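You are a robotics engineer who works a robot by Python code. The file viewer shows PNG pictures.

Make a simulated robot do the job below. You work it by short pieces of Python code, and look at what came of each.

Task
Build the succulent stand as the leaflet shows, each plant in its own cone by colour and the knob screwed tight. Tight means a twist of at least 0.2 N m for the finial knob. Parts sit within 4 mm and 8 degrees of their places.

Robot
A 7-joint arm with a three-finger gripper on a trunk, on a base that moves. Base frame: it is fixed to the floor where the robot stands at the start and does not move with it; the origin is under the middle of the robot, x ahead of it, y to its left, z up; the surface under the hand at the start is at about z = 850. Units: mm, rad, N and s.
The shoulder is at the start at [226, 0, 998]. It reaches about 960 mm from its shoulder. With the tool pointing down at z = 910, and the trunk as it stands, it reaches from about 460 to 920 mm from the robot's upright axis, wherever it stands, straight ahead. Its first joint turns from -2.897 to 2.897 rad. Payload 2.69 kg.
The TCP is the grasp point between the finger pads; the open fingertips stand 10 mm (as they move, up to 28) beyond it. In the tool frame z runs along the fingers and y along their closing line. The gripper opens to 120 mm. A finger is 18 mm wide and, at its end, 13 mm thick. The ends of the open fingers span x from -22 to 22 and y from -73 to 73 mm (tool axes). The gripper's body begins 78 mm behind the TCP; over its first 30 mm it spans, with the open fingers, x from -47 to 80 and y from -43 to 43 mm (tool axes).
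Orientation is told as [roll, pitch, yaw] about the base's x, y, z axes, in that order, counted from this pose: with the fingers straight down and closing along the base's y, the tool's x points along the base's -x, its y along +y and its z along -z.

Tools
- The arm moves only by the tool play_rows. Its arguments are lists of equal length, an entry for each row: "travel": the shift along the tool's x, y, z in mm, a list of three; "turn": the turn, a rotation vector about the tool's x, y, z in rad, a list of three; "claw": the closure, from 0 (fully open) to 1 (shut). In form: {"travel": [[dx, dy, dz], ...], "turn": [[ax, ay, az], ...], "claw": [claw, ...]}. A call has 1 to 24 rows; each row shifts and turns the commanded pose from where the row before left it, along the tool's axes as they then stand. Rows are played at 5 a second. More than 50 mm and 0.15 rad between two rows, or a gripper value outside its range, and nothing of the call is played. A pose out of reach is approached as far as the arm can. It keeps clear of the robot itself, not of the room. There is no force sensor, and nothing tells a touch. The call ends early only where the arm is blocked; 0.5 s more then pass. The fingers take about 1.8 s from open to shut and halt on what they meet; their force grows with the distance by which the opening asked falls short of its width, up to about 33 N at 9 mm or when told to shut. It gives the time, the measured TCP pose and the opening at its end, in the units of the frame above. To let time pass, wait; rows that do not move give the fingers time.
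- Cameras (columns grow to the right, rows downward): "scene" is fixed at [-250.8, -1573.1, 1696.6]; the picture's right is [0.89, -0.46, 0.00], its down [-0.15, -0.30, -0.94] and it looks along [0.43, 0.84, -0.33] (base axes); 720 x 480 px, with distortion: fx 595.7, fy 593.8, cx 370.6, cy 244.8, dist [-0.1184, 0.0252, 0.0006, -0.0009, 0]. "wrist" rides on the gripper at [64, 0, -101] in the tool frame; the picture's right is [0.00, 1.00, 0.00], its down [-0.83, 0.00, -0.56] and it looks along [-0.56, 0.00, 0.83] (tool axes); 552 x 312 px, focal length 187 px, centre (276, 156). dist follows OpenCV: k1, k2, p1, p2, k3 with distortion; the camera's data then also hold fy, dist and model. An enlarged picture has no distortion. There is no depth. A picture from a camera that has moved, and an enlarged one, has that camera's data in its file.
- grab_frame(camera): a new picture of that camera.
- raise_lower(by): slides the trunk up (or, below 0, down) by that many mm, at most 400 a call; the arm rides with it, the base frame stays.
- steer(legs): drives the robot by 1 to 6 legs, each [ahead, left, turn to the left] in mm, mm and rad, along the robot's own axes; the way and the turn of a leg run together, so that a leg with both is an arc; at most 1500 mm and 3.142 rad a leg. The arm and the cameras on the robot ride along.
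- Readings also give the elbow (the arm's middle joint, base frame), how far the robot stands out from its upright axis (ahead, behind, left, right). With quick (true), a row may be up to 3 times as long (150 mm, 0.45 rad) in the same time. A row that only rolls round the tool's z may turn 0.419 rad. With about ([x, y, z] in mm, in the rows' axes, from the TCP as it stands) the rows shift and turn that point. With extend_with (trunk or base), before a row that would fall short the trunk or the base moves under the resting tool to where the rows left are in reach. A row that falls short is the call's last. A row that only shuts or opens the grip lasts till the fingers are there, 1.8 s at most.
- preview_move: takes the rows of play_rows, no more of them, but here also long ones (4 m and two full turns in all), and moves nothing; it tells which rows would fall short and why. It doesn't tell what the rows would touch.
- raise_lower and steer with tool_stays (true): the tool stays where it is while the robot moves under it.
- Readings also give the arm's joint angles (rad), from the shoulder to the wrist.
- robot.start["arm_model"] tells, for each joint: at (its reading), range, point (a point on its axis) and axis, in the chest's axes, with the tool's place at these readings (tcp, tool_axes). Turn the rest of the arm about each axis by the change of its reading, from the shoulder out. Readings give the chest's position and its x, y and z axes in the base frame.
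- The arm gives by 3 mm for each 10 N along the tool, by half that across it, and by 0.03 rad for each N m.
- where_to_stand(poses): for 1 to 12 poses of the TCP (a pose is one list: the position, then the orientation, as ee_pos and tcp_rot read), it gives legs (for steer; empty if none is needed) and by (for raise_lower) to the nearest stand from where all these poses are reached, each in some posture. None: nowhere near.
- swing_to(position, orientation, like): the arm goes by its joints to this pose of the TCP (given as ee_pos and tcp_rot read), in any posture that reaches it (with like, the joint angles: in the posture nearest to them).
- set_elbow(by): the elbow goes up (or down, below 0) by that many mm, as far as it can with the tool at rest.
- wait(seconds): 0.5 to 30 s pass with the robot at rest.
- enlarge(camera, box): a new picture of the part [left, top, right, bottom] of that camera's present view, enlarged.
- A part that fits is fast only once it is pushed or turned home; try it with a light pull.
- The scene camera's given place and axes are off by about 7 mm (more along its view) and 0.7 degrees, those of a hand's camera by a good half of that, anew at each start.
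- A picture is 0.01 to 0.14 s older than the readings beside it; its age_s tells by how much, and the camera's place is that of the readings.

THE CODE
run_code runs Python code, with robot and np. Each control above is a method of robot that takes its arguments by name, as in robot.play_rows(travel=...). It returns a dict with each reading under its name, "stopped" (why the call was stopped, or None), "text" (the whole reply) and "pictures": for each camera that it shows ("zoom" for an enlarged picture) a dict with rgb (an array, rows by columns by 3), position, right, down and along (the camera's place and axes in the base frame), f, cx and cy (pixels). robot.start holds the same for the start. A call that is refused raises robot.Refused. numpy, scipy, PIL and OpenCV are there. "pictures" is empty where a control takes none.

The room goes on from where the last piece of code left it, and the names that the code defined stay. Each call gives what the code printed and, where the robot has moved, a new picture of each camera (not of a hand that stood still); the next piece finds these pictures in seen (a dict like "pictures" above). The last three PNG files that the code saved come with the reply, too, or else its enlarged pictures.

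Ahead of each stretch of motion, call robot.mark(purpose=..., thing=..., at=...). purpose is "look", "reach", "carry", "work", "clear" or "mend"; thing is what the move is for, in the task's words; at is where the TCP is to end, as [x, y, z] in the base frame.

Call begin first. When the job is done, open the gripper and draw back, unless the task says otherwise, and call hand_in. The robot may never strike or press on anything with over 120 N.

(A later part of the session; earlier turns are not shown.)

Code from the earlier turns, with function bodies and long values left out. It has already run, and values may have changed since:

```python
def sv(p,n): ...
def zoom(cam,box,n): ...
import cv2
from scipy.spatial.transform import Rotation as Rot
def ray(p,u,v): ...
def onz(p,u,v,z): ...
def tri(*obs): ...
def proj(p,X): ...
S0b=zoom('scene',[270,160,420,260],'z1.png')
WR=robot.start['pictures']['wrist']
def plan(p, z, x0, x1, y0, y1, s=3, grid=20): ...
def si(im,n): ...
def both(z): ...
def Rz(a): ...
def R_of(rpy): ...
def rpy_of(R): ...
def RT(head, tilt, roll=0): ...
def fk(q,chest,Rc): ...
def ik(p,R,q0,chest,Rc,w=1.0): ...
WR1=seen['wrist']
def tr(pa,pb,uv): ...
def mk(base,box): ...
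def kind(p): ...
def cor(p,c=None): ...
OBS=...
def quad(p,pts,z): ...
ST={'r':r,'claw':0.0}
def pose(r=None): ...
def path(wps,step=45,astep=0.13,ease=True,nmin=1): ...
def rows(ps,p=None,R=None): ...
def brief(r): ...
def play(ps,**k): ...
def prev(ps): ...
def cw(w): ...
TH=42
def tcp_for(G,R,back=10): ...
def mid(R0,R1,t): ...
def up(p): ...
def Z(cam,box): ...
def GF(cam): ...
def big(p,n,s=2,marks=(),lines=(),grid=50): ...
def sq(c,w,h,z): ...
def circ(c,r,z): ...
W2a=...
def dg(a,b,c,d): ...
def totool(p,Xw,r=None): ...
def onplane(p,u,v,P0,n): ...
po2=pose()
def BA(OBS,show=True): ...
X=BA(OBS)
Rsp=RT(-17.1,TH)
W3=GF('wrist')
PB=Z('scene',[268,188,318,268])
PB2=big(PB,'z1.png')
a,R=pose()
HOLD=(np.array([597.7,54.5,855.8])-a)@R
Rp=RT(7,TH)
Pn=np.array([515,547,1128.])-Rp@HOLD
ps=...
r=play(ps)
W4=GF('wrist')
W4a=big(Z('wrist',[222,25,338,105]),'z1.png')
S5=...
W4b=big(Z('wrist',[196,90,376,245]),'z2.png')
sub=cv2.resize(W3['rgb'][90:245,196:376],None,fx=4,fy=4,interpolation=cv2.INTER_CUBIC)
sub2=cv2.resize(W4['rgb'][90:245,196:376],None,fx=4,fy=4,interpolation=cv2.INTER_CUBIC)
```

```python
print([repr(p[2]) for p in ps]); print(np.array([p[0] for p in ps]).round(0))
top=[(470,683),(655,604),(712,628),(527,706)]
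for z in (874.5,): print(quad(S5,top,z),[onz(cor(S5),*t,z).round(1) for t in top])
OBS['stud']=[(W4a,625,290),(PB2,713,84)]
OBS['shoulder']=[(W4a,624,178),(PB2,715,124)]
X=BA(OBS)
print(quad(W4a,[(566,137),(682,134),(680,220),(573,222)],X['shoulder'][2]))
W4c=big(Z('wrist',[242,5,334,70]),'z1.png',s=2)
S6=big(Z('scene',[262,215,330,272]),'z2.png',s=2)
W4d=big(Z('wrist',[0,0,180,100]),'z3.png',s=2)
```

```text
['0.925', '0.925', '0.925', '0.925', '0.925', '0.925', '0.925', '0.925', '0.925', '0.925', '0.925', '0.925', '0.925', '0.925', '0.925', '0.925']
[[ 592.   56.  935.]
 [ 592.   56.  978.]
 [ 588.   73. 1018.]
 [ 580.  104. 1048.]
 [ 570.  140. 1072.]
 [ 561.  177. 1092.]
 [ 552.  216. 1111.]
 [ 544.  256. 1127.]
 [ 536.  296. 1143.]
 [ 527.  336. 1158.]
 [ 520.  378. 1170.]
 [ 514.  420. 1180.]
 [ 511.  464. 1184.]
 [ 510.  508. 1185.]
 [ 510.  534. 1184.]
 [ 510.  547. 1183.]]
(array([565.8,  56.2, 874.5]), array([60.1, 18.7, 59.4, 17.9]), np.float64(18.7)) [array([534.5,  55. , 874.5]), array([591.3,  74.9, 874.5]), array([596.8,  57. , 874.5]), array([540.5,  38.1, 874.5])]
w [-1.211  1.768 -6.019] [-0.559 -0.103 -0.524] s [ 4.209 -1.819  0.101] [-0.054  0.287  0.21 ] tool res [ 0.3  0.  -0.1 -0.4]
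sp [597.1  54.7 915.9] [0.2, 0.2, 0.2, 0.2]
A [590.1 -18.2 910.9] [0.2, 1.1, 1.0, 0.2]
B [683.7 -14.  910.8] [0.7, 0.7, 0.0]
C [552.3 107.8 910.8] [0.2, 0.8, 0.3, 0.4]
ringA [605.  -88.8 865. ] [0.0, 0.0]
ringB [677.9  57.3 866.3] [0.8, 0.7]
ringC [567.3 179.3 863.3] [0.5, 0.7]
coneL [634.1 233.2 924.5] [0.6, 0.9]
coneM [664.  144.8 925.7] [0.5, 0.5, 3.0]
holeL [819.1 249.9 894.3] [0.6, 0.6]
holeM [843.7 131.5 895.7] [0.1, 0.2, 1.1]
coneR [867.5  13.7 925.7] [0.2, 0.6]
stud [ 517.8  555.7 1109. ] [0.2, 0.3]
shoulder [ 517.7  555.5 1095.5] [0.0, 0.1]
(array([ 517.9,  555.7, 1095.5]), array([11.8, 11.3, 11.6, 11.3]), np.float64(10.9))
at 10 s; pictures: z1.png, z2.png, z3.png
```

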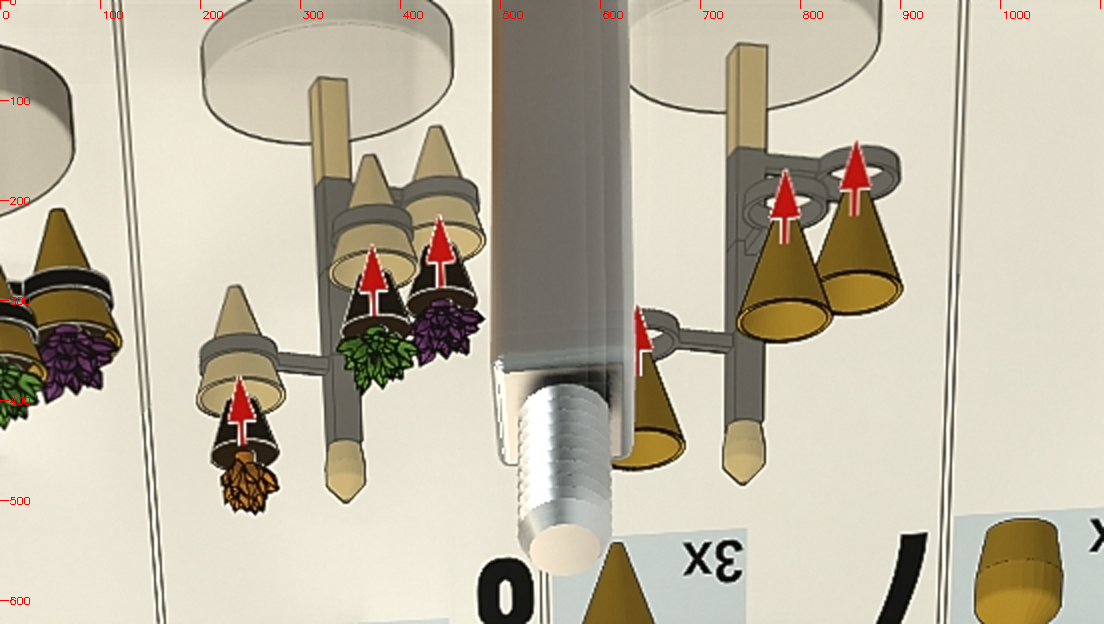

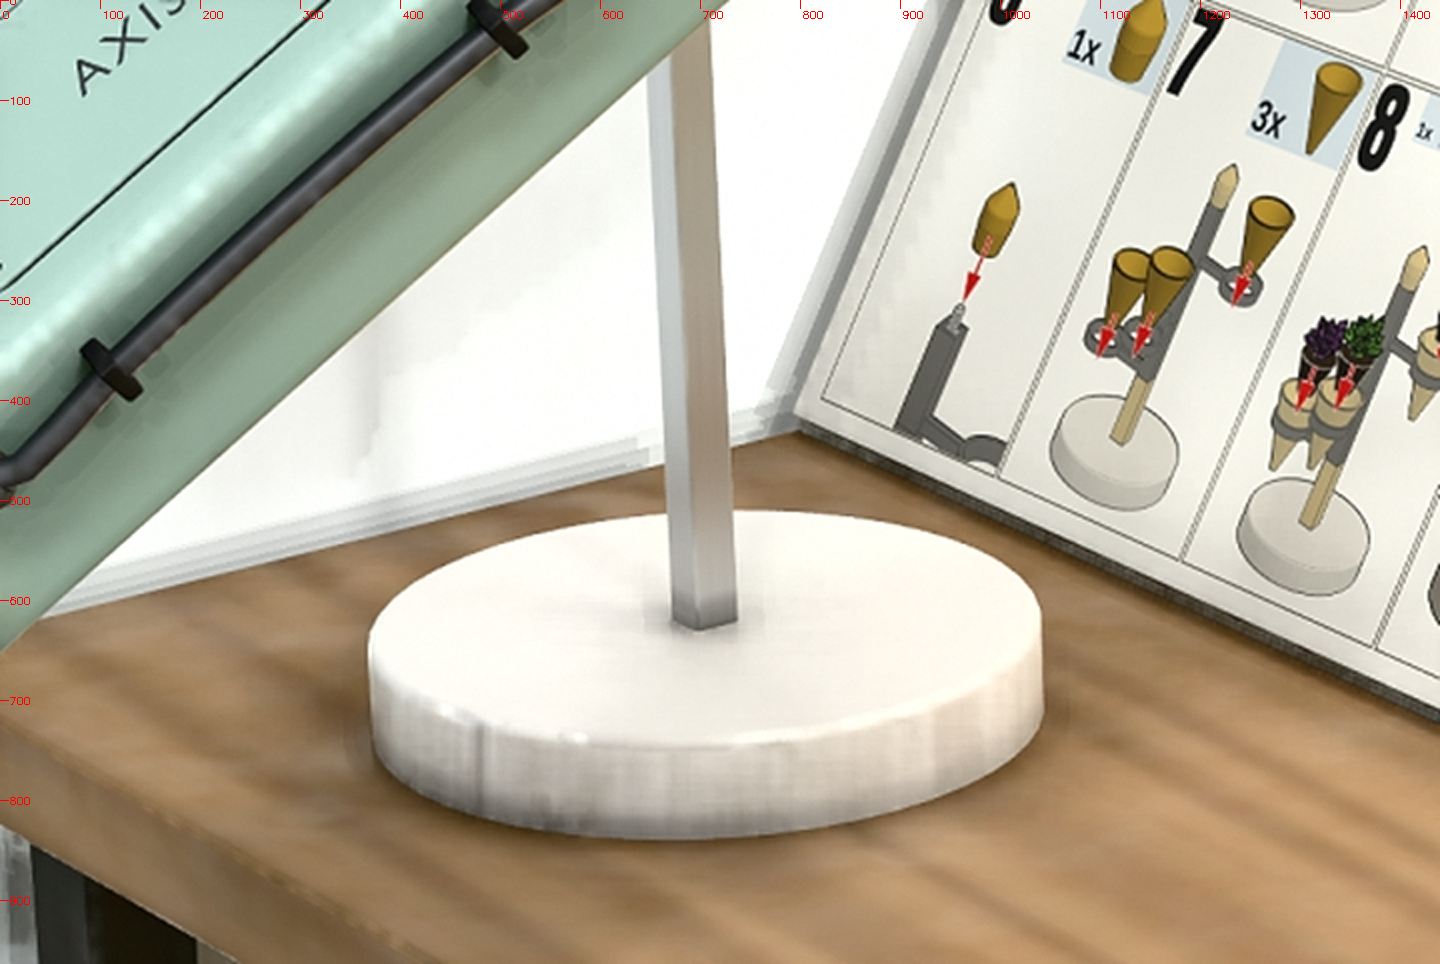

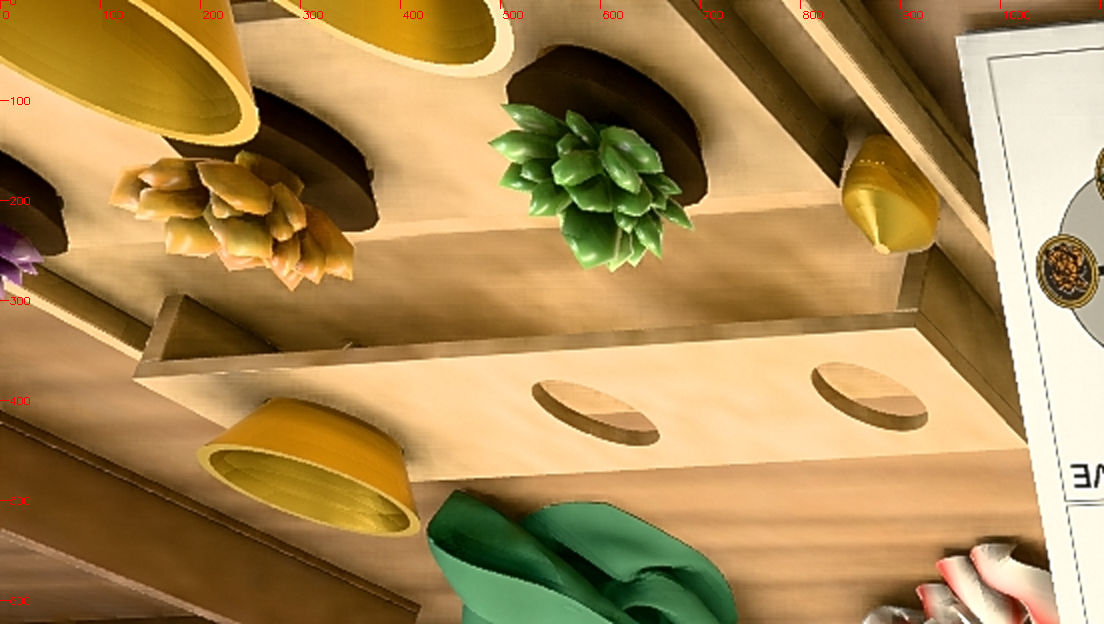

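```python
POST=np.array([517.8,555.6]); PH=11.5
def tp(p,po,u,v,x):
    a,R=po; return ((onplane(p,u,v,a+x*R[:,0],R[:,0])-a)@R).round(1)
po4=pose()
print('w45 knuckle',tp(W2a,po2,897,537,22),tp(W2a,po2,1096,545,22),tp(W2a,po2,1000,497,22))
print('w9 knuckle',tp(W4b,po4,620,176,22),tp(W4b,po4,738,176,22),'thumb',tp(W4b,po4,347,257,9),tp(W4b,po4,457,257,9))
print('w9 link outer',tp(W4b,po4,712,208,22),tp(W4b,po4,965,518,22),'pad',tp(W4b,po4,583,160,22),tp(W4b,po4,560,46,22),tp(W4b,po4,630,48,22))
def chest():
    r=ST['r']; return np.array(r['chest position']),np.array(r['chest axes']).T
def swivels(p,R,n=40,seed=0,dz=0):
    ch,Rc=chest(); ch=ch+[0,0,dz]; g=np.random.default_rng(seed); out=[]
    for i in range(n):
        q0=np.array([g.uniform(-.5,2),g.uniform(.5,2.1),g.uniform(-2,0),g.uniform(1,2.4),g.uniform(-2.7,-.3),g.uniform(.5,1.9),g.uniform(-2.9,0)])
        q,e,el=ik(np.array(p,float),R,q0,ch,Rc,w=.3)
        if e<1 and q[5]>0 and q[2]<0.2: out.append((el[2],q,el))
    out.sort(key=lambda t:t[0])
    for o in ([out[0],out[len(out)//2],out[-1]] if out else []): print('    ',o[1].round(2),o[2].round())
    if not out: print('    none')
for nm,p,R in [('pick',[580,61,890],RT(18.7,-15)),('top75',[493,550,1165],RT(PH,75)),('low75',[493,550,917],RT(PH,75)),('top75 side',[523,530,1165],RT(PH+90,75)),('low75 side',[523,530,917],RT(PH+90,75))]:
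    print(nm); swivels(p,R,14)
```

```text
w45 knuckle [ 22.   27.2 -20.9] [ 22.   43.  -21.8] [ 22.   38.2 -13. ]
w9 knuckle [ 22.   10.9 -20.5] [ 22.   25.8 -20.1] thumb [  9.  -25.  -20.2] [  9.  -10.1 -19.9]
w9 link outer [ 22.   20.8 -28.2] [ 22.   29.6 -71.3] pad [ 22.    6.5 -16.1] [22.   5.5 29.5] [22.  18.1 28.8]
pick
     [ 1.37  1.72 -1.41  1.61 -1.37  1.99 -2.97] [ 307.  -54. 1055.]
     [ 1.37  1.72 -1.41  1.61 -1.37  1.99 -2.97] [ 307.  -54. 1055.]
     [ 1.37  1.76 -1.45  1.61 -1.33  1.94 -2.98] [ 305.  -52. 1070.]
top75
     [ 0.49  1.99 -0.99  2.28 -2.22  1.99 -1.59] [ 448.  197. 1160.]
     [ 0.61  2.14 -1.02  2.28 -2.09  1.83 -1.48] [ 412.  173. 1208.]
     [ 0.61  2.14 -1.02  2.28 -2.09  1.83 -1.48] [ 412.  173. 1208.]
low75
     [ 0.39  1.84 -1.73  2.53 -2.66  1.99 -1.08] [ 480.  231. 1089.]
     [ 0.39  1.84 -1.73  2.53 -2.66  1.99 -1.08] [ 480.  231. 1089.]
     [ 0.31  2.13 -1.86  2.53 -2.47  1.83 -0.82] [ 443.  259. 1180.]
top75 side
     [ 1.16  2.14 -1.38  1.82  0.24  0.87  1.83] [ 333.   34. 1198.]
     [ 1.16  2.14 -1.38  1.82  0.24  0.87  1.83] [ 333.   34. 1198.]
     [ 1.16  2.14 -1.38  1.82  0.24  0.87  1.83] [ 333.   34. 1198.]
low75 side
     [ 1.08  1.8  -1.77  2.03  0.06  0.63  1.46] [ 385.   10. 1073.]
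     [ 0.98  2.08 -1.99  2.03  0.6   0.73  1.01] [ 383.   56. 1161.]
     [ 0.98  2.08 -1.99  2.03  0.6   0.73  1.01] [ 383.   56. 1161.]
at 10 s; pictures: none, as the robot has not moved
```

```python
ax=np.array([np.cos(np.radians(18.7)),np.sin(np.radians(18.7)),0]); SPC=np.array([565.8,56.2,865.3])
def plan1(phi,head=18.7,along=8):
    R=RT(head,phi); tipc=SPC+along*ax; tipc[2]=857.5+22*abs(np.sin(np.radians(phi))); P=tipc-29*R[:,2]
    return P,R
for phi,head in [(-15,18.7),(-15,16),(-12,17)]:
    P,R=plan1(phi,head); Rf=RT(PH,90+phi); h=(SPC-30*ax-P)@R
    print(phi,head,P,h)
    top=np.r_[POST,1118]-Rf@h; low=np.r_[POST,873]-Rf@h
    pp=[(np.array([520,400,1170.]),RT(10,30),.7),(np.array([560,200,1070.]),RT(15,5),.7),(P+[0,0,70],R,.7),(P,R,.7),(P+[0,0,70],R,.7),(np.array([540,250,1100.]),RT(15,30),.7),(top+[0,-100,0],RT(PH,70),.7),(top,Rf,.7),((top+low)/2,Rf,.7),(low+[0,0,40],Rf,.7),(low,Rf,.7)]
    prev(pp)
```

```text
-15 18.7 [580.487  61.171 891.206] [37.25  -0.    36.801]
11 every row is in reach
-15 16 [580.593  60.834 891.206] [37.21 -1.79 36.79]
11 every row is in reach
-12 17 [579.144  60.528 890.44 ] [37.824 -1.127 33.742]
11 every row is in reach
at 10 s; pictures: scene, wrist
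```

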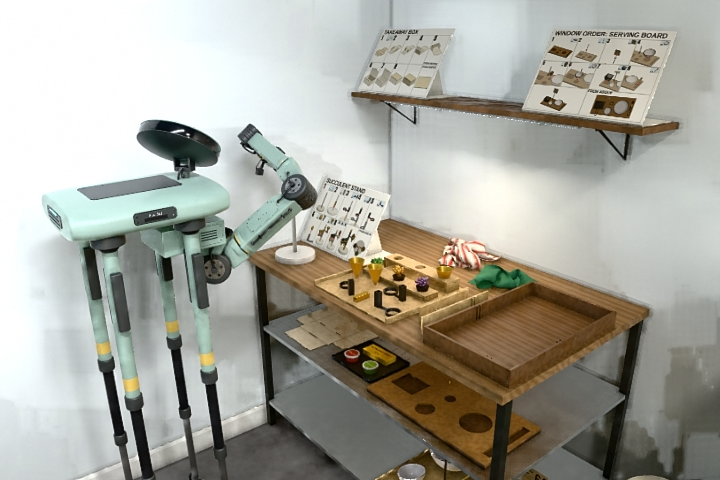

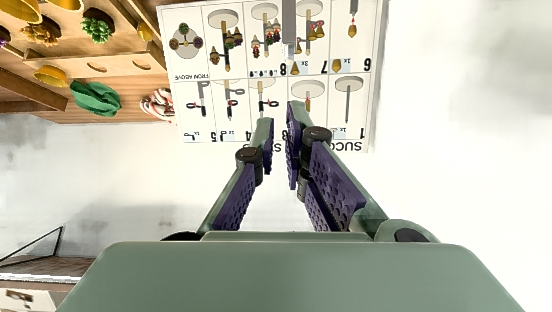

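```python
P1,R1=plan1(-15)
robot.mark(purpose='mend',thing='brass spacer (slipped, lying on the tray)',at=list(map(float,P1)))
ps=path([(np.array([518,420,1170.]),RT(10,30),cw(32)),(np.array([562,170,1050.]),RT(16,-3),cw(32)),(P1+[0,0,55],R1,cw(32))])
ps=[(p,R,cw(32)) for p,R,c in ps]
r=play(ps); po5=pose()
def box_lying(c,h,L=60,w=18.6,z0=856):
    a=np.radians(h); out=[]
    for z in (z0,z0+w): out.append(np.array([[c[0],c[1],z]+Rz(a)@[i*L/2,j*w/2,0] for i,j in [(-1,-1),(1,-1),(1,1),(-1,1),(-1,-1)]]))
    return out
print(proj(cor(seen['wrist']) if False else cor(GF('wrist')),SPC))
W5=big(Z('wrist',[196,40,396,160]),'z1.png',lines=box_lying(SPC,18.7)[1:]+[sq(X['C'],18.6,-12,910.8)])
```

```text
t 13.9 pos [579.7  60.4 946.4] err [-0.8 -0.8  0.2] rot err [-0.    0.01  0.26] w 32.1 stop None 
 q [1.36, 1.847, -1.398, 1.541, -1.264, 2.005, -3.018] elbow [302.4, -40.5, 1100.5] chest z 997.6
[[280.833 111.79 ]]
at 14 s; pictures: scene, wrist, z1.png
```

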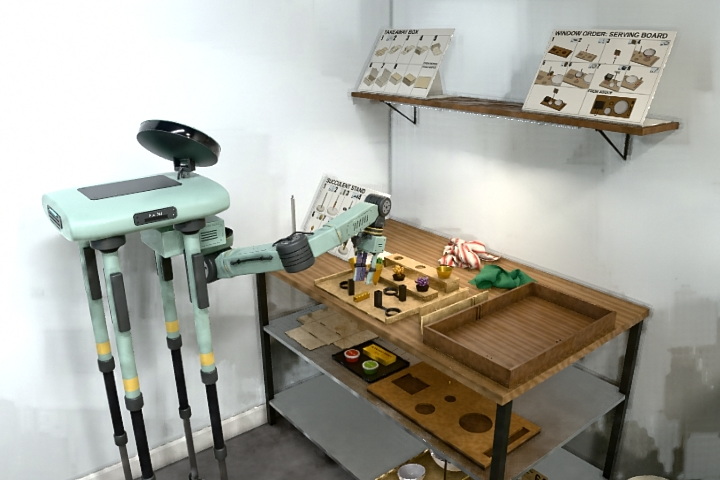

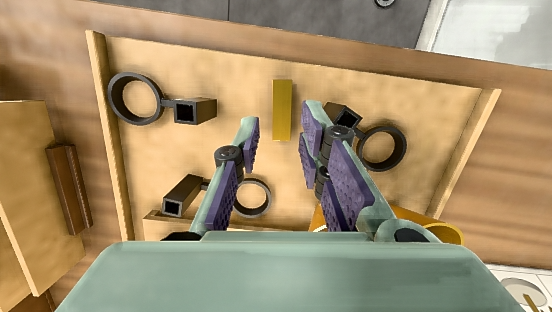

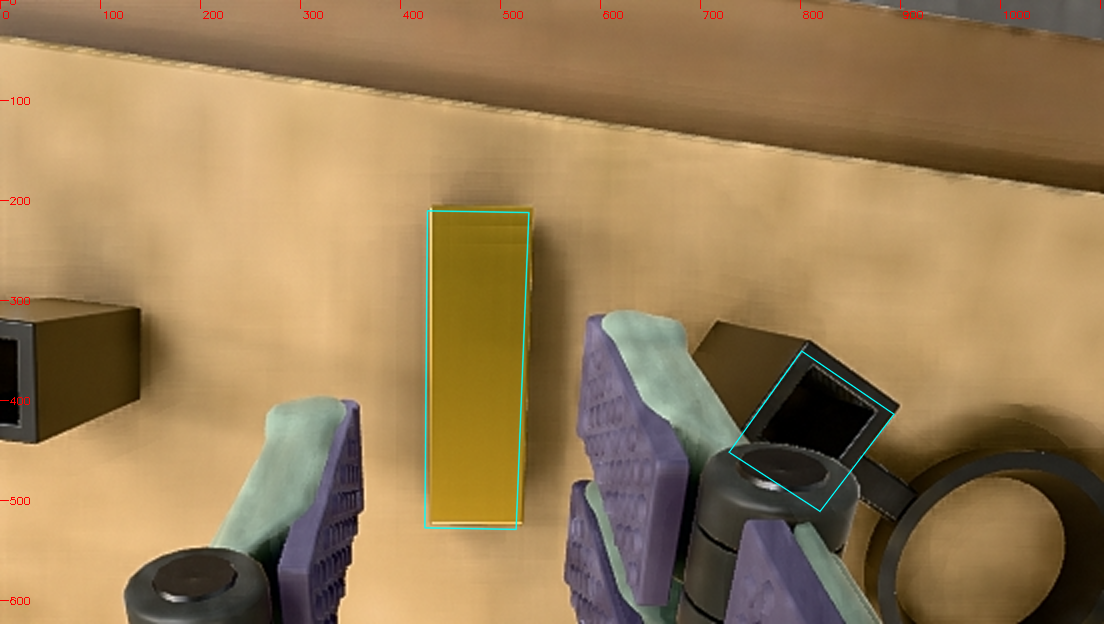

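```python
tq=[(430,206),(534,207),(522,524),(430,524)]
c,l,h=quad(W5,tq,874.6); print(c,l,h, totool(0,c))
SPC=np.array([c[0],c[1],865.3]); P1,R1=plan1(-15,18.6)
ps=path([(P1,R1,cw(32))],step=20)
r=play(ps)
W6a=big(Z('wrist',[216,55,346,190]),'z1.png'); po6=pose()
r=play([(P1,R1,1.0)]*3)
W6=big(Z('wrist',[216,55,346,190]),'z2.png'); po6b=pose()
S6b=big(Z('scene',[330,255,400,310]),'z3.png',s=1)
```

```text
[564.6  56.7 874.6] [19.  59.8 18.7 60. ] 19.2 [-3.643  1.408 73.36 ]
t 15.2 pos [578.4  60.8 891.8] err [-0.9 -0.9  0.6] rot err [-0.07  0.05  0.44] w 32.1 stop None 
 q [1.381, 1.859, -1.534, 1.611, -1.25, 1.854, -3.014] elbow [299.7, -42.2, 1102.3] chest z 997.1
t 16.6 pos [578.5  60.8 891.5] err [-0.8 -0.9  0.3] rot err [-0.14 -0.1   0.01] w 19.4 stop None 
 q [1.381, 1.859, -1.534, 1.611, -1.25, 1.854, -3.009] elbow [299.7, -42.2, 1102.3] chest z 997.2
at 17 s; pictures: scene, wrist, z1.png, z2.png, z3.png
```

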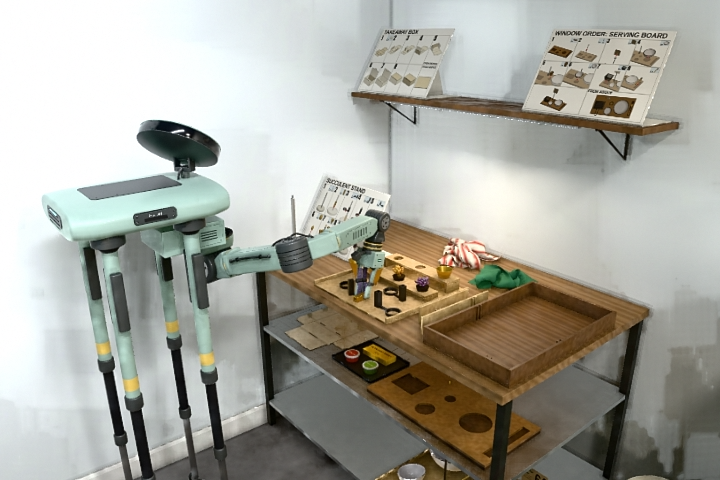

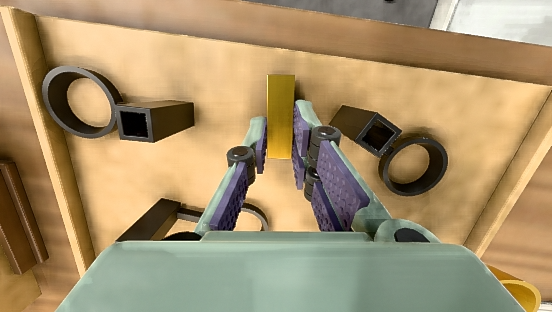

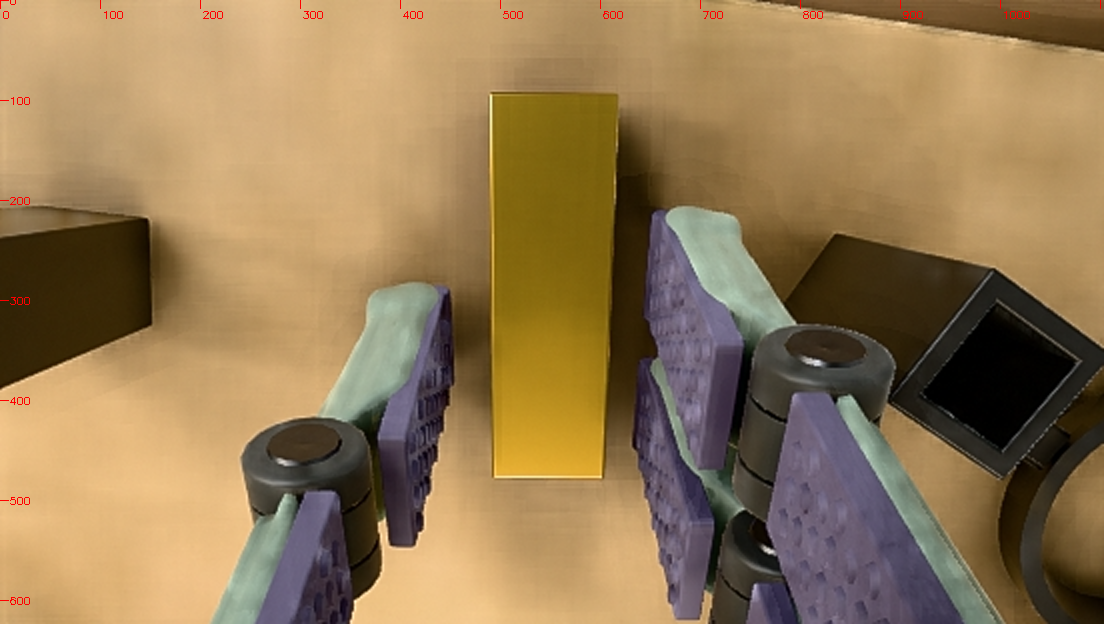

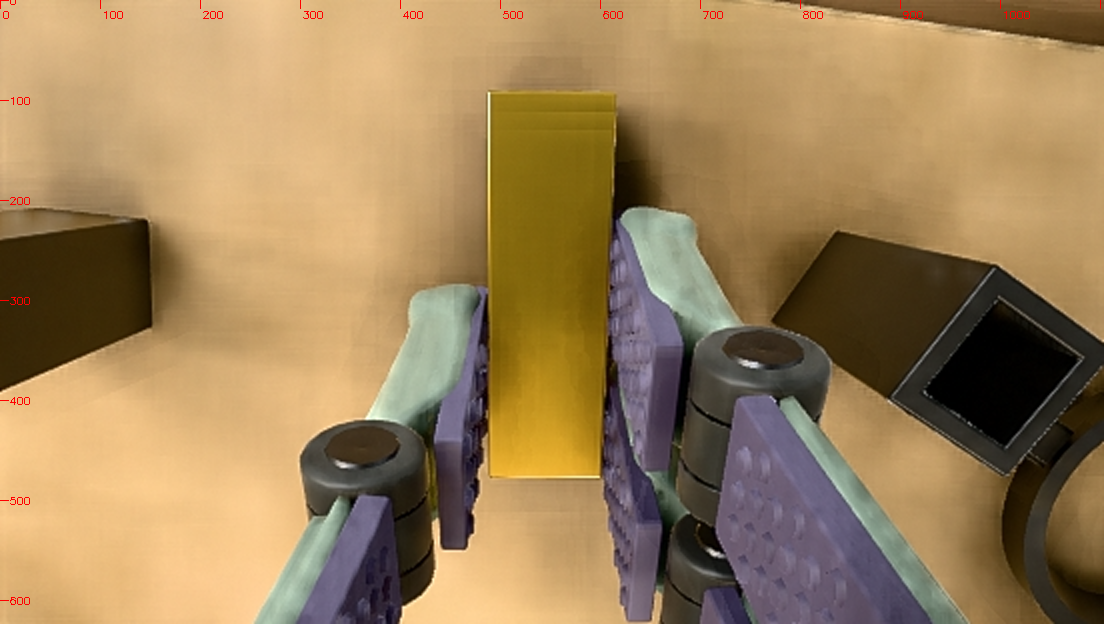

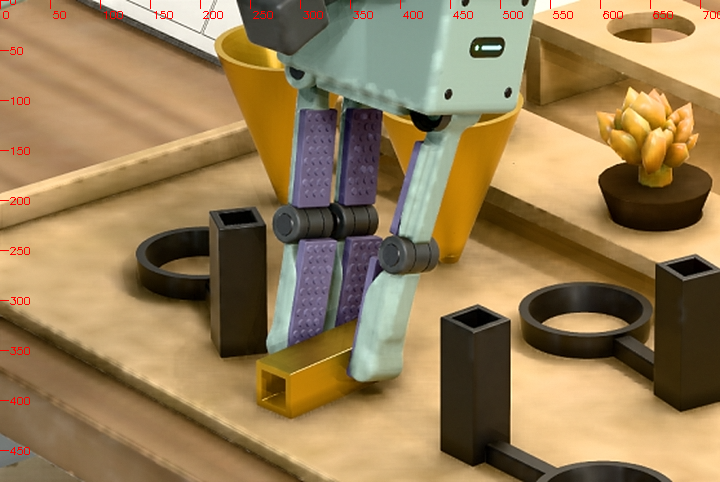

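```python
tq6=[(488,91),(616,92),(600,478),(489,478)]
print(quad(W6,tq6,874.6))
ps=[(P1+[0,0,z],R1,1.0) for z in (3,9,20,35,52,65,70)]
r=play(ps); po7=pose()
W7=big(Z('wrist',[216,55,346,190]),'z1.png')
S7=big(Z('scene',[330,245,400,295]),'z2.png',s=2)
```

```text
(array([564.2,  57.7, 874.6]), array([18.7, 60.1, 18.8, 60.3]), np.float64(18.9))
t 18.6 pos [577.3  62.8 960.8] err [-2.   1.1 -0.4] rot err [-0.11 -0.2   0.01] w 19.4 stop None 
 q [1.358, 1.873, -1.386, 1.532, -1.237, 2.018, -3.009] elbow [304.3, -39.7, 1107.3] chest z 997.8
at 19 s; pictures: scene, wrist, z1.png, z2.png
```

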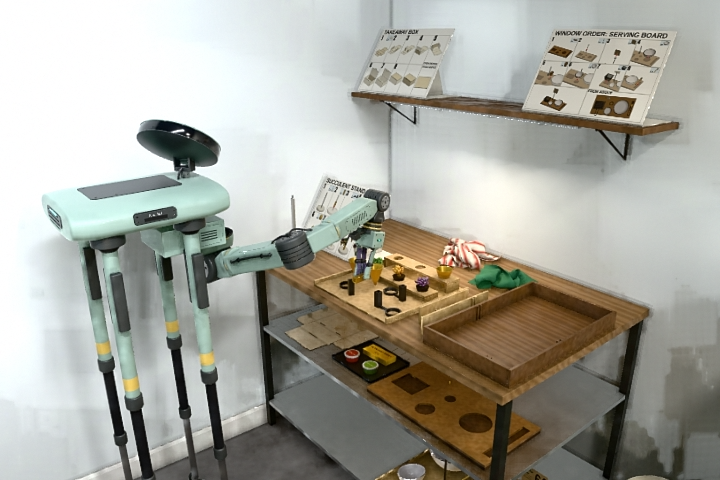

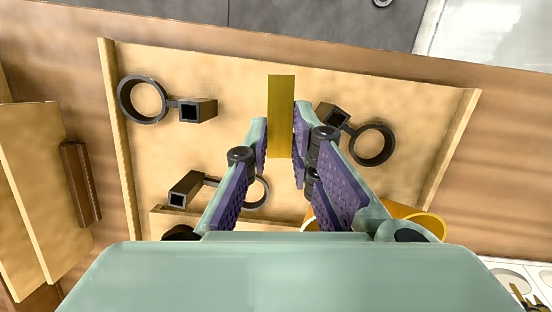

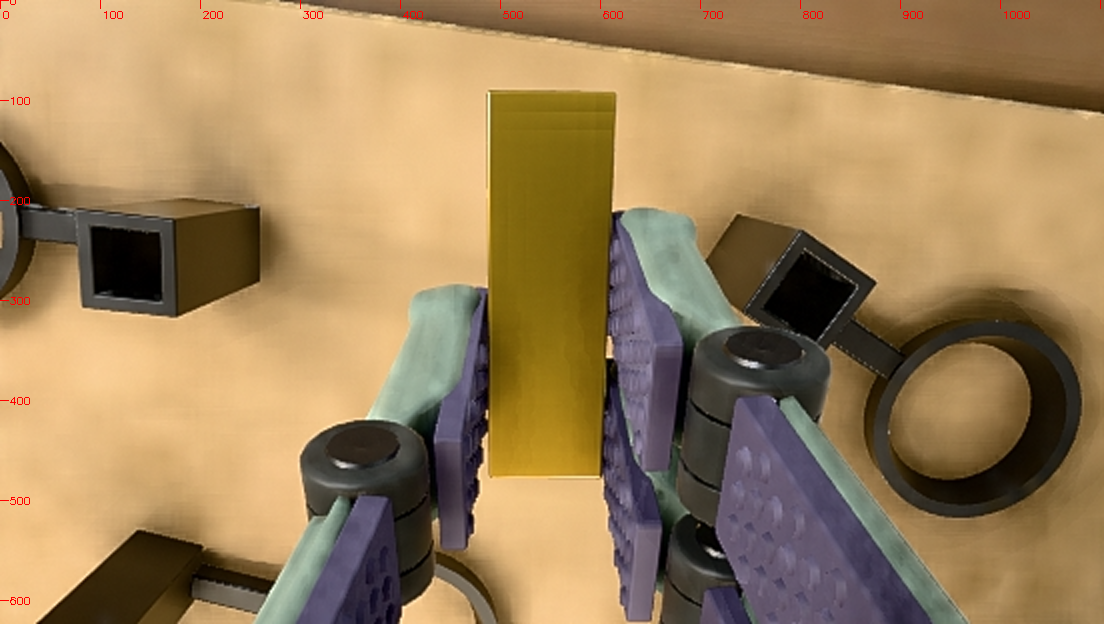

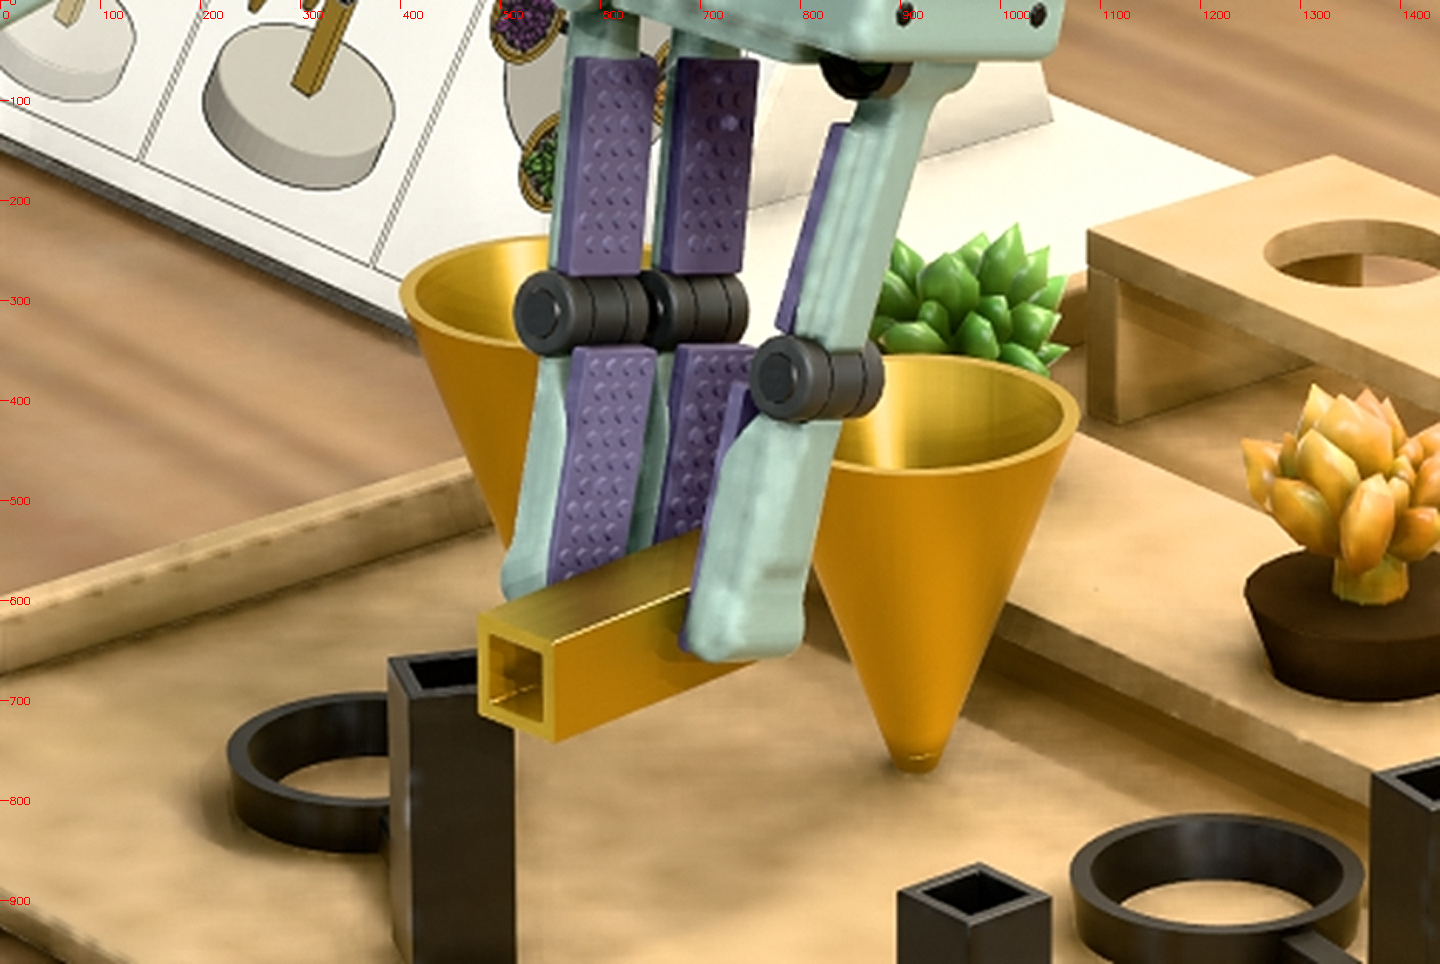

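```python
a,R=po6b; axs=np.array([np.cos(np.radians(18.9)),np.sin(np.radians(18.9)),0]); xs=np.array([0,0,-1.])
Rs_t=R.T@np.stack([xs,np.cross(axs,xs),axs],1); HOLD=(np.array([564.2,57.7,865.3])-30.05*axs-a)@R
print(HOLD,Rs_t)
def goal(xy,z,head=None):
    Rg=Rz(np.radians(PH if head is None else head))@Rs_t.T; return np.r_[xy,z]-Rg@HOLD,Rg
Pt,Rt=goal(POST,1119)
ps=path([(np.array([565,130,1025.]),RT(18,0),1.0),(np.array([525,300,1135.]),RT(15,45),1.0),(Pt+[12,-80,10],mid(RT(15,45),Rt,.9),1.0),(Pt,Rt,1.0)],step=40,astep=.11)
prev(ps)
robot.mark(purpose='carry',thing='brass spacer',at=list(map(float,goal(POST,873)[0])))
r=play(ps); po8=pose()
def held_lines(po,L=60):
    a,R=po; Rw=R@Rs_t; b=a+R@HOLD
    return [np.array([b+Rw@[i*9.3,j*9.3,z] for i,j in [(-1,-1),(1,-1),(1,1),(-1,1),(-1,-1)]]) for z in (0,L)]
W8=big(Z('wrist',[230,15,330,90]),'z1.png',lines=held_lines(po8)+[sq(POST,12,PH,1095.5),circ(POST,2.8,1109)])
S8=big(Z('scene',[260,165,330,215]),'z2.png',s=1)
```

```text
[36.321  1.548 36.815] [[-0.258  0.006 -0.966]
 [ 0.003  1.     0.005]
 [ 0.966 -0.001 -0.258]]
19 every row is in reach
t 22.8 pos [ 493.   549.  1165.3] err [0.5 0.3 1.7] rot err [ 0.24 -0.26 -0.05] w 19.4 stop None 
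 q [0.592, 2.108, -1.011, 2.286, -2.119, 1.866, -1.492] elbow [419.1, 174.7, 1197.4] chest z 997.4
at 23 s; pictures: scene, wrist, z1.png, z2.png
```

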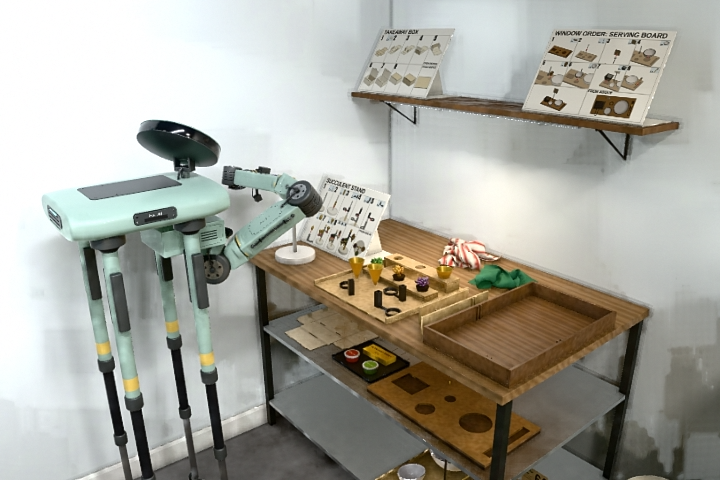

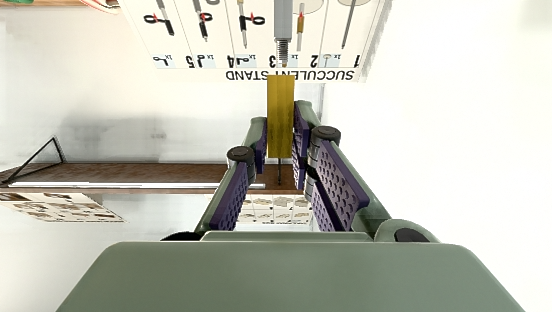

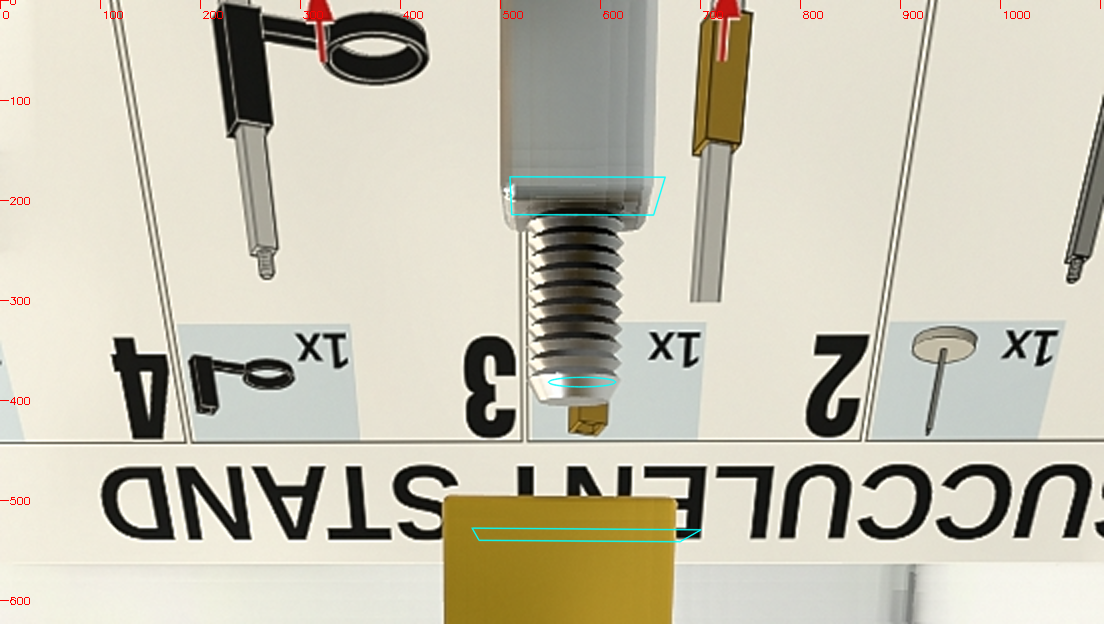

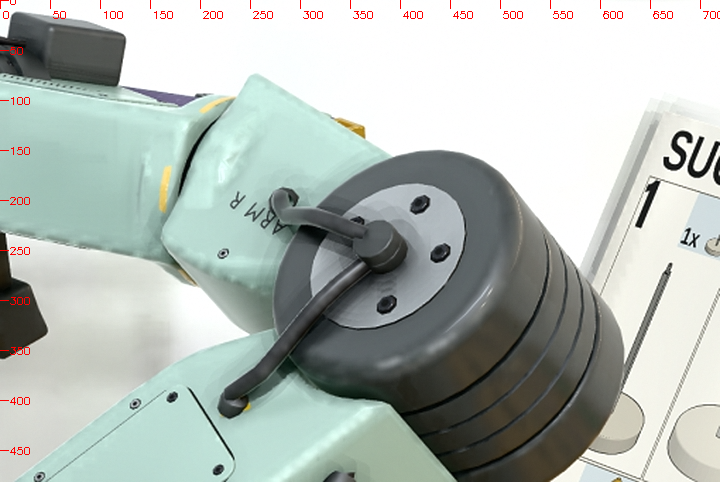

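```python
po0=(np.array(robot.start['ee_pos']),R_of(robot.start['tcp_rot'])); po1=(np.array([457.7,267.6,1080.8]),R_of([-0.001,0,0.214]))
An=np.array([[0,1,0],[-0.83,0,-0.5577],[-0.5577,0,0.83]]).T
for n,p,(a,R) in [('0',WR,po0),('1',WR1,po1),('2',W2a,po2),('4',W4a,po4),('5',W5,po5),('6a',W6a,po6),('6',W6,po6b),('7',W7,po7),('8',W8,po8)]:
    A=np.stack([p['right'],p['down'],p['along']],1)
    print(n,((p['position']-a)@R).round(2),np.degrees(Rot.from_matrix(R.T@A@An.T).as_rotvec()).round(2))
print(ST['r']['text']); print({k:v for k,v in ST['r'].items() if k not in('text','pictures')})
```

```text
0 [  62.7   -2.1 -101.1] [-0.01  0.08 -0.18]
1 [  64.57   -1.01 -101.6 ] [-0.    0.17 -0.31]
2 [ 62.91  -1.45 -99.35] [ 0.13  0.11 -0.21]
4 [ 64.42  -1.21 -99.23] [ 0.12 -0.04 -0.19]
5 [  64.08   -2.86 -101.26] [-0.02  0.1  -0.19]
6a [  62.65    0.6  -100.99] [-0.03 -0.03 -0.23]
6 [  62.87   -0.23 -101.82] [-0.11  0.19 -0.34]
7 [  63.32   -1.05 -102.91] [-0.04  0.19 -0.37]
8 [  64.79   -2.23 -100.45] [-0.02  0.23 -0.25]
time_s: 22.8
ee_pos: [493.0, 549.0, 1165.3]
tcp_rot: [0.033, -1.315, 0.165]
width: 19.4
joint angles: [0.592, 2.108, -1.011, 2.286, -2.119, 1.866, -1.492]
elbow: [419.1, 174.7, 1197.4]
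joints allow a turn about the tool's z of: [4.538, -1.396]
trunk travel left (down, up): [-575.0, 38.0]
robot x, y, heading: [-89.1, 207.5, 0.214]
stands out: [675.0, 306.0, 306.0, 306.0]
chest position: [32.7, 235.1, 997.4]
chest axes: [[0.9769, 0.2135, 0.0], [-0.2135, 0.9769, 0.0001], [0.0, -0.0001, 1.0]]
{'stopped': None, 'time_s': 22.8, 'ee_pos': [493.0, 549.0, 1165.3], 'tcp_rot': [0.033, -1.315, 0.165], 'width': 19.4, 'joint angles': [0.592, 2.108, -1.011, 2.286, -2.119, 1.866, -1.492], 'elbow': [419.1, 174.7, 1197.4], "joints allow a turn about the tool's z of": [4.538, -1.396], 'trunk travel left (down, up)': [-575.0, 38.0], 'robot x, y, heading': [-89.1, 207.5, 0.214], 'stands out': [675.0, 306.0, 306.0, 306.0], 'chest position': [32.7, 235.1, 997.4], 'chest axes': [[0.9769, 0.2135, 0.0], [-0.2135, 0.9769, 0.0001], [0.0, -0.0001, 1.0]]}
at 23 s; pictures: none, as the robot has not moved
```

```python
from scipy.ndimage import map_coordinates, gaussian_filter1d
def edge(p,u,v,dirn='h',rng=8,avg=4,ch=None,sig=1.0):
    """subpixel strongest edge near (u,v), continuous coords"""
    im=p['rgb'].astype(float); t=np.arange(-rng,rng+.01,.1); acc=np.zeros((3,len(t)))
    for k in range(-avg,avg+1):
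        uu,vv=(u+t,np.full_like(t,v+k)) if dirn=='h' else (np.full_like(t,u+k),v+t)
        for c in range(3): acc[c]+=map_coordinates(im[...,c],[vv-.5,uu-.5],order=1,mode='nearest')
    g=gaussian_filter1d(acc,sig*10,axis=1,order=1,mode='nearest'); m=np.abs(g[ch]) if ch is not None else np.sqrt((g**2).sum(0))
    return round(float((u if dirn=='h' else v)+t[np.argmax(m)]),2)
S8z=Z('scene',[281,167,305,187]); S8b=big(S8z,'z1.png',s=2,lines=held_lines(po8)+[sq(POST,12,PH,1095.5)])
print(S8b['f'])
W8=big(Z('wrist',[236,20,328,90]),'z2.png',s=2)
W8t=big(Z('wrist',[236,110,328,170]),'z3.png',s=2)
```

```text
17231.6
at 23 s; pictures: z1.png, z2.png, z3.png
```

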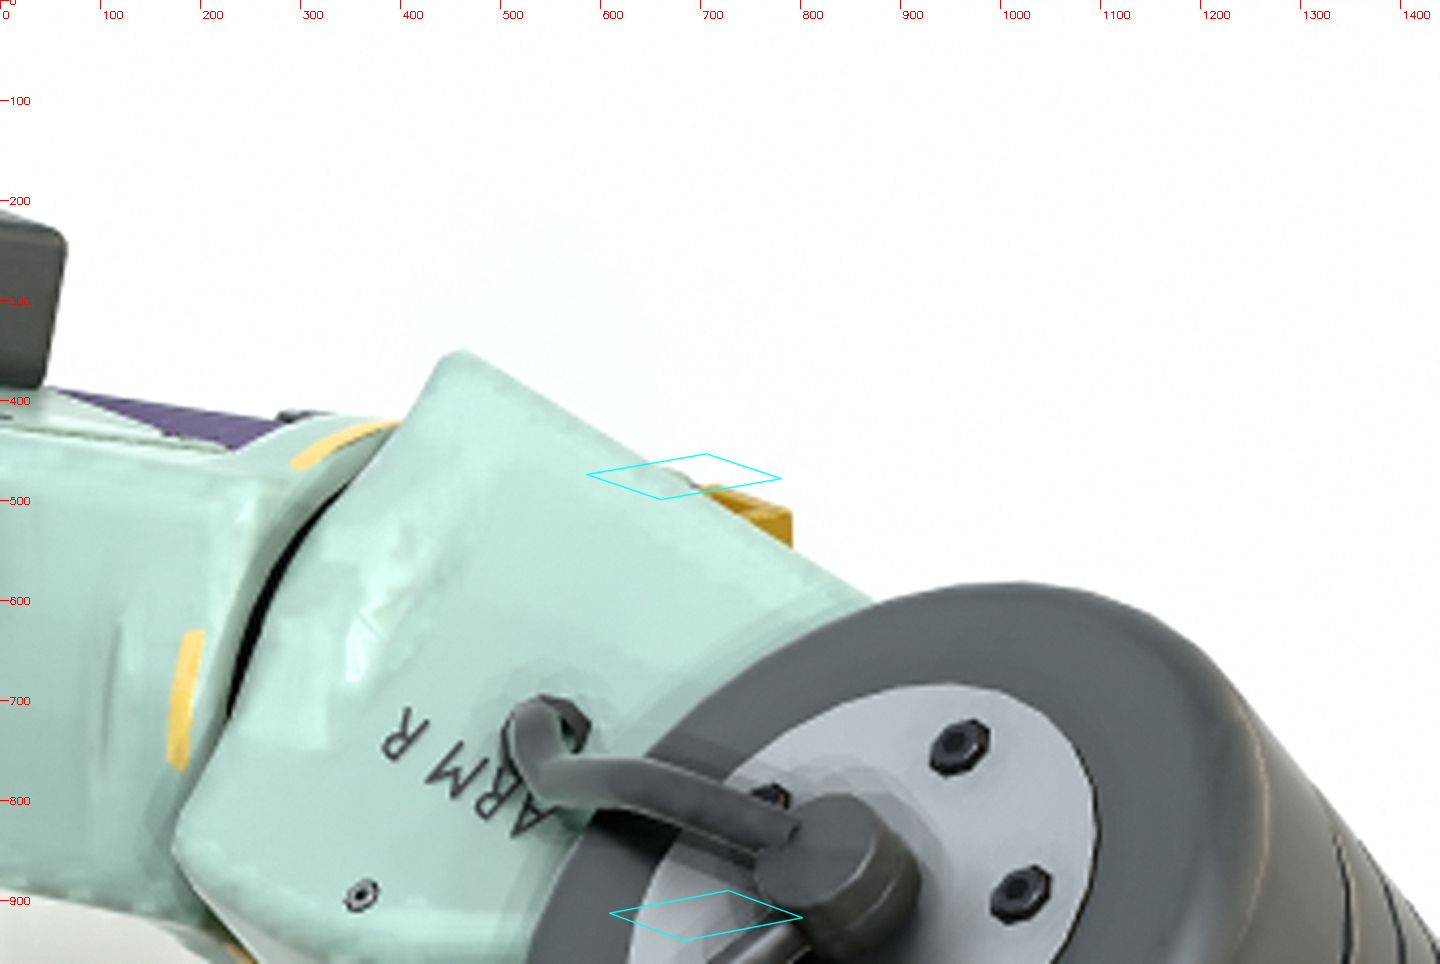

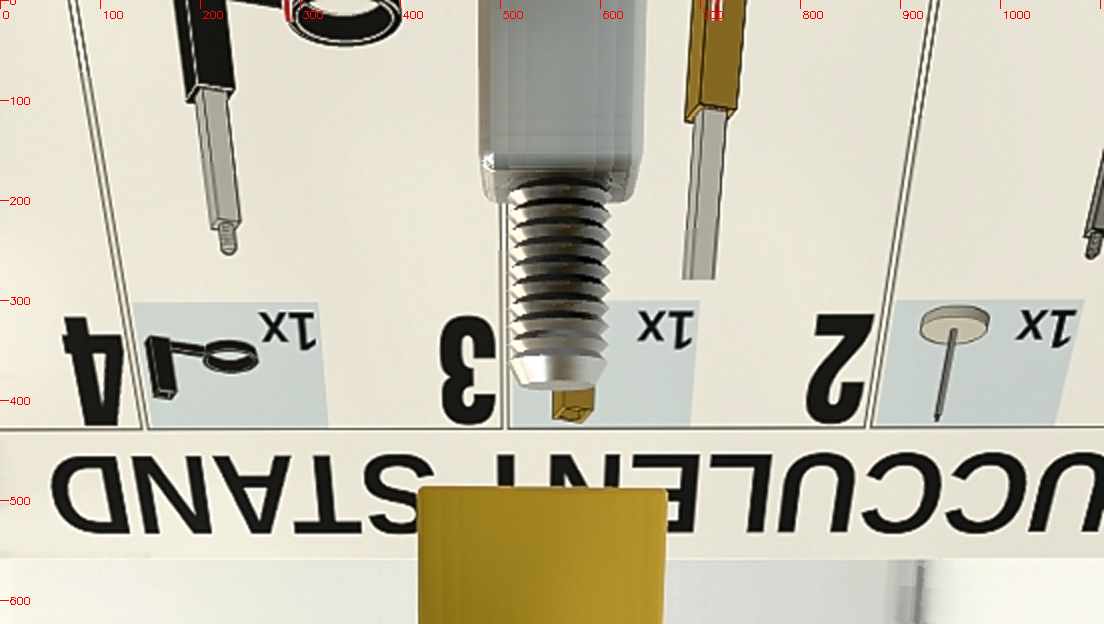

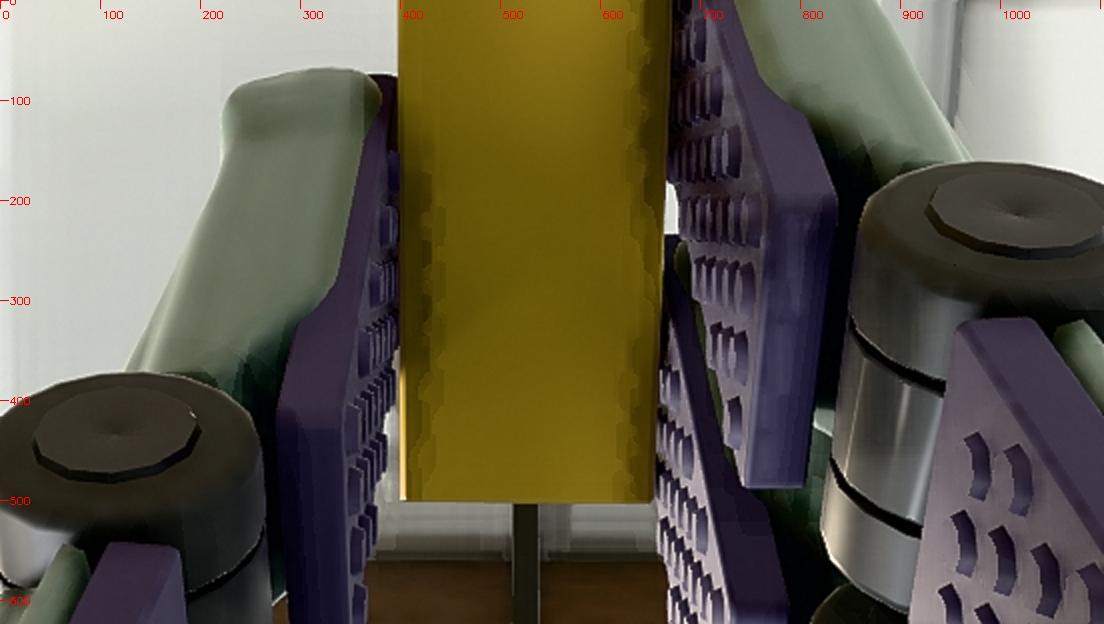

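```python
def camRt(p):
    q=cor(p); return q['position'],np.stack([q['right'],q['down'],q['along']],1)
# sleeve pose in the camera frame (from the picture on the board)
o,A=camRt(W6); Rs_c=A.T@np.stack([xs,np.cross(axs,xs),axs],1); B_c=(np.array([564.2,57.7,865.3])-30.05*axs-o)@A
def held(p):
    o,A=camRt(p); return o+A@B_c,A@Rs_c
b,Rw=held(W8); print('bottom',b,'rpy',np.degrees(Rot.from_matrix(Rw).as_euler('xyz')))
print('pred corners',proj(cor(W8),[b+Rw@[-9.3,-9.3,0],b+Rw@[-9.3,9.3,0]]),proj(cor(W8t),[b+Rw@[-9.3,-9.3,60.1],b+Rw@[-9.3,9.3,60.1]]))
print('meas',edge(W8,418,505),edge(W8,667,505),edge(W8,540,487,'v'),edge(W8t,400,490),edge(W8t,654,490),edge(W8t,470,501,'v'))
print('post edges',[(v,edge(W8,479,v),edge(W8,644,v)) for v in (20,130)])
# scene: post centre line
cl=[]
for v in (150,250,350,450,550):
    u0=716+(v-150)*.0455; l,r_=edge(PB2,u0-23,v,rng=5),edge(PB2,u0+23,v,rng=5); cl.append((v,(l+r_)/2,r_-l))
print(cl)
er=np.array([np.cos(np.radians(-19.8)),np.sin(np.radians(-19.8)),0]); ef=np.array([-er[1],er[0],0]); PC=np.r_[POST,1000]
def sc(p,u,v,P=PC):
    X_=onplane(p,u,v,P,ef); return np.array([(X_-PC)@er,X_[2]])
print('post in scene',[sc(PB2,u,v).round(2) for v,u,w in cl],'stud top',sc(PB2,713,84))
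uc=edge(S8b,792,528,sig=2); cpt=b+Rw@[9.3,-9.3,60.1]
print('corner',uc,sc(S8b,uc,510,cpt),'pred',(cpt-PC)@er,cpt[2])
el=np.array([-np.sin(np.radians(PH)),np.cos(np.radians(PH)),0]); eh=np.array([np.cos(np.radians(PH)),np.sin(np.radians(PH)),0])
for nm,uv,off in [('stud top',(559,385),0),('post near edge',((edge(W8,479,130)+edge(W8,644,130))/2,130),-5.5)]:
    P=onplane(W8,*uv,np.r_[POST,0]+off*eh,eh); print(nm,P,'lat vs sleeve',(P-b)@el,'dz',P[2]-b[2])
print('sleeve depth vs POST',(b-PC)@eh)
```

```text
bottom [ 519.81   554.015 1118.533] rpy [ 0.245 -0.261 11.334]
pred corners [[419.402 488.487]
 [664.556 490.589]] [[403.19  502.14 ]
 [650.417 504.396]]
meas 416.7 667.6 486.6 405.8 660.1 502.3
post edges [(20, 478.2, 646.1), (130, 478.7, 643.9)]
[(150, 716.2, 47.60000000000002), (250, 721.2, 46.89999999999998), (350, 725.8, 47.0), (450, 730.3499999999999, 46.39999999999998), (550, 735.0, 46.200000000000045)]
post in scene [array([  -0.16, 1086.64]), array([  -0.08, 1052.84]), array([  -0.12, 1018.72]), array([ -0.17, 984.26]), array([ -0.2 , 949.45])] stud top [  -0.191 1108.769]
corner 792.5 [  14.431 1176.953] pred 15.095428522379974 1178.634803465514
stud top [ 517.911  555.053 1110.422] lat vs sleeve 1.395963173301234 dz -8.111781365066236
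post near edge [ 512.569  553.724 1094.448] lat vs sleeve 1.1581499027050695 dz -24.08484778135039
sleeve depth vs POST 1.6539344759011916
at 23 s; pictures: none, as the robot has not moved
```

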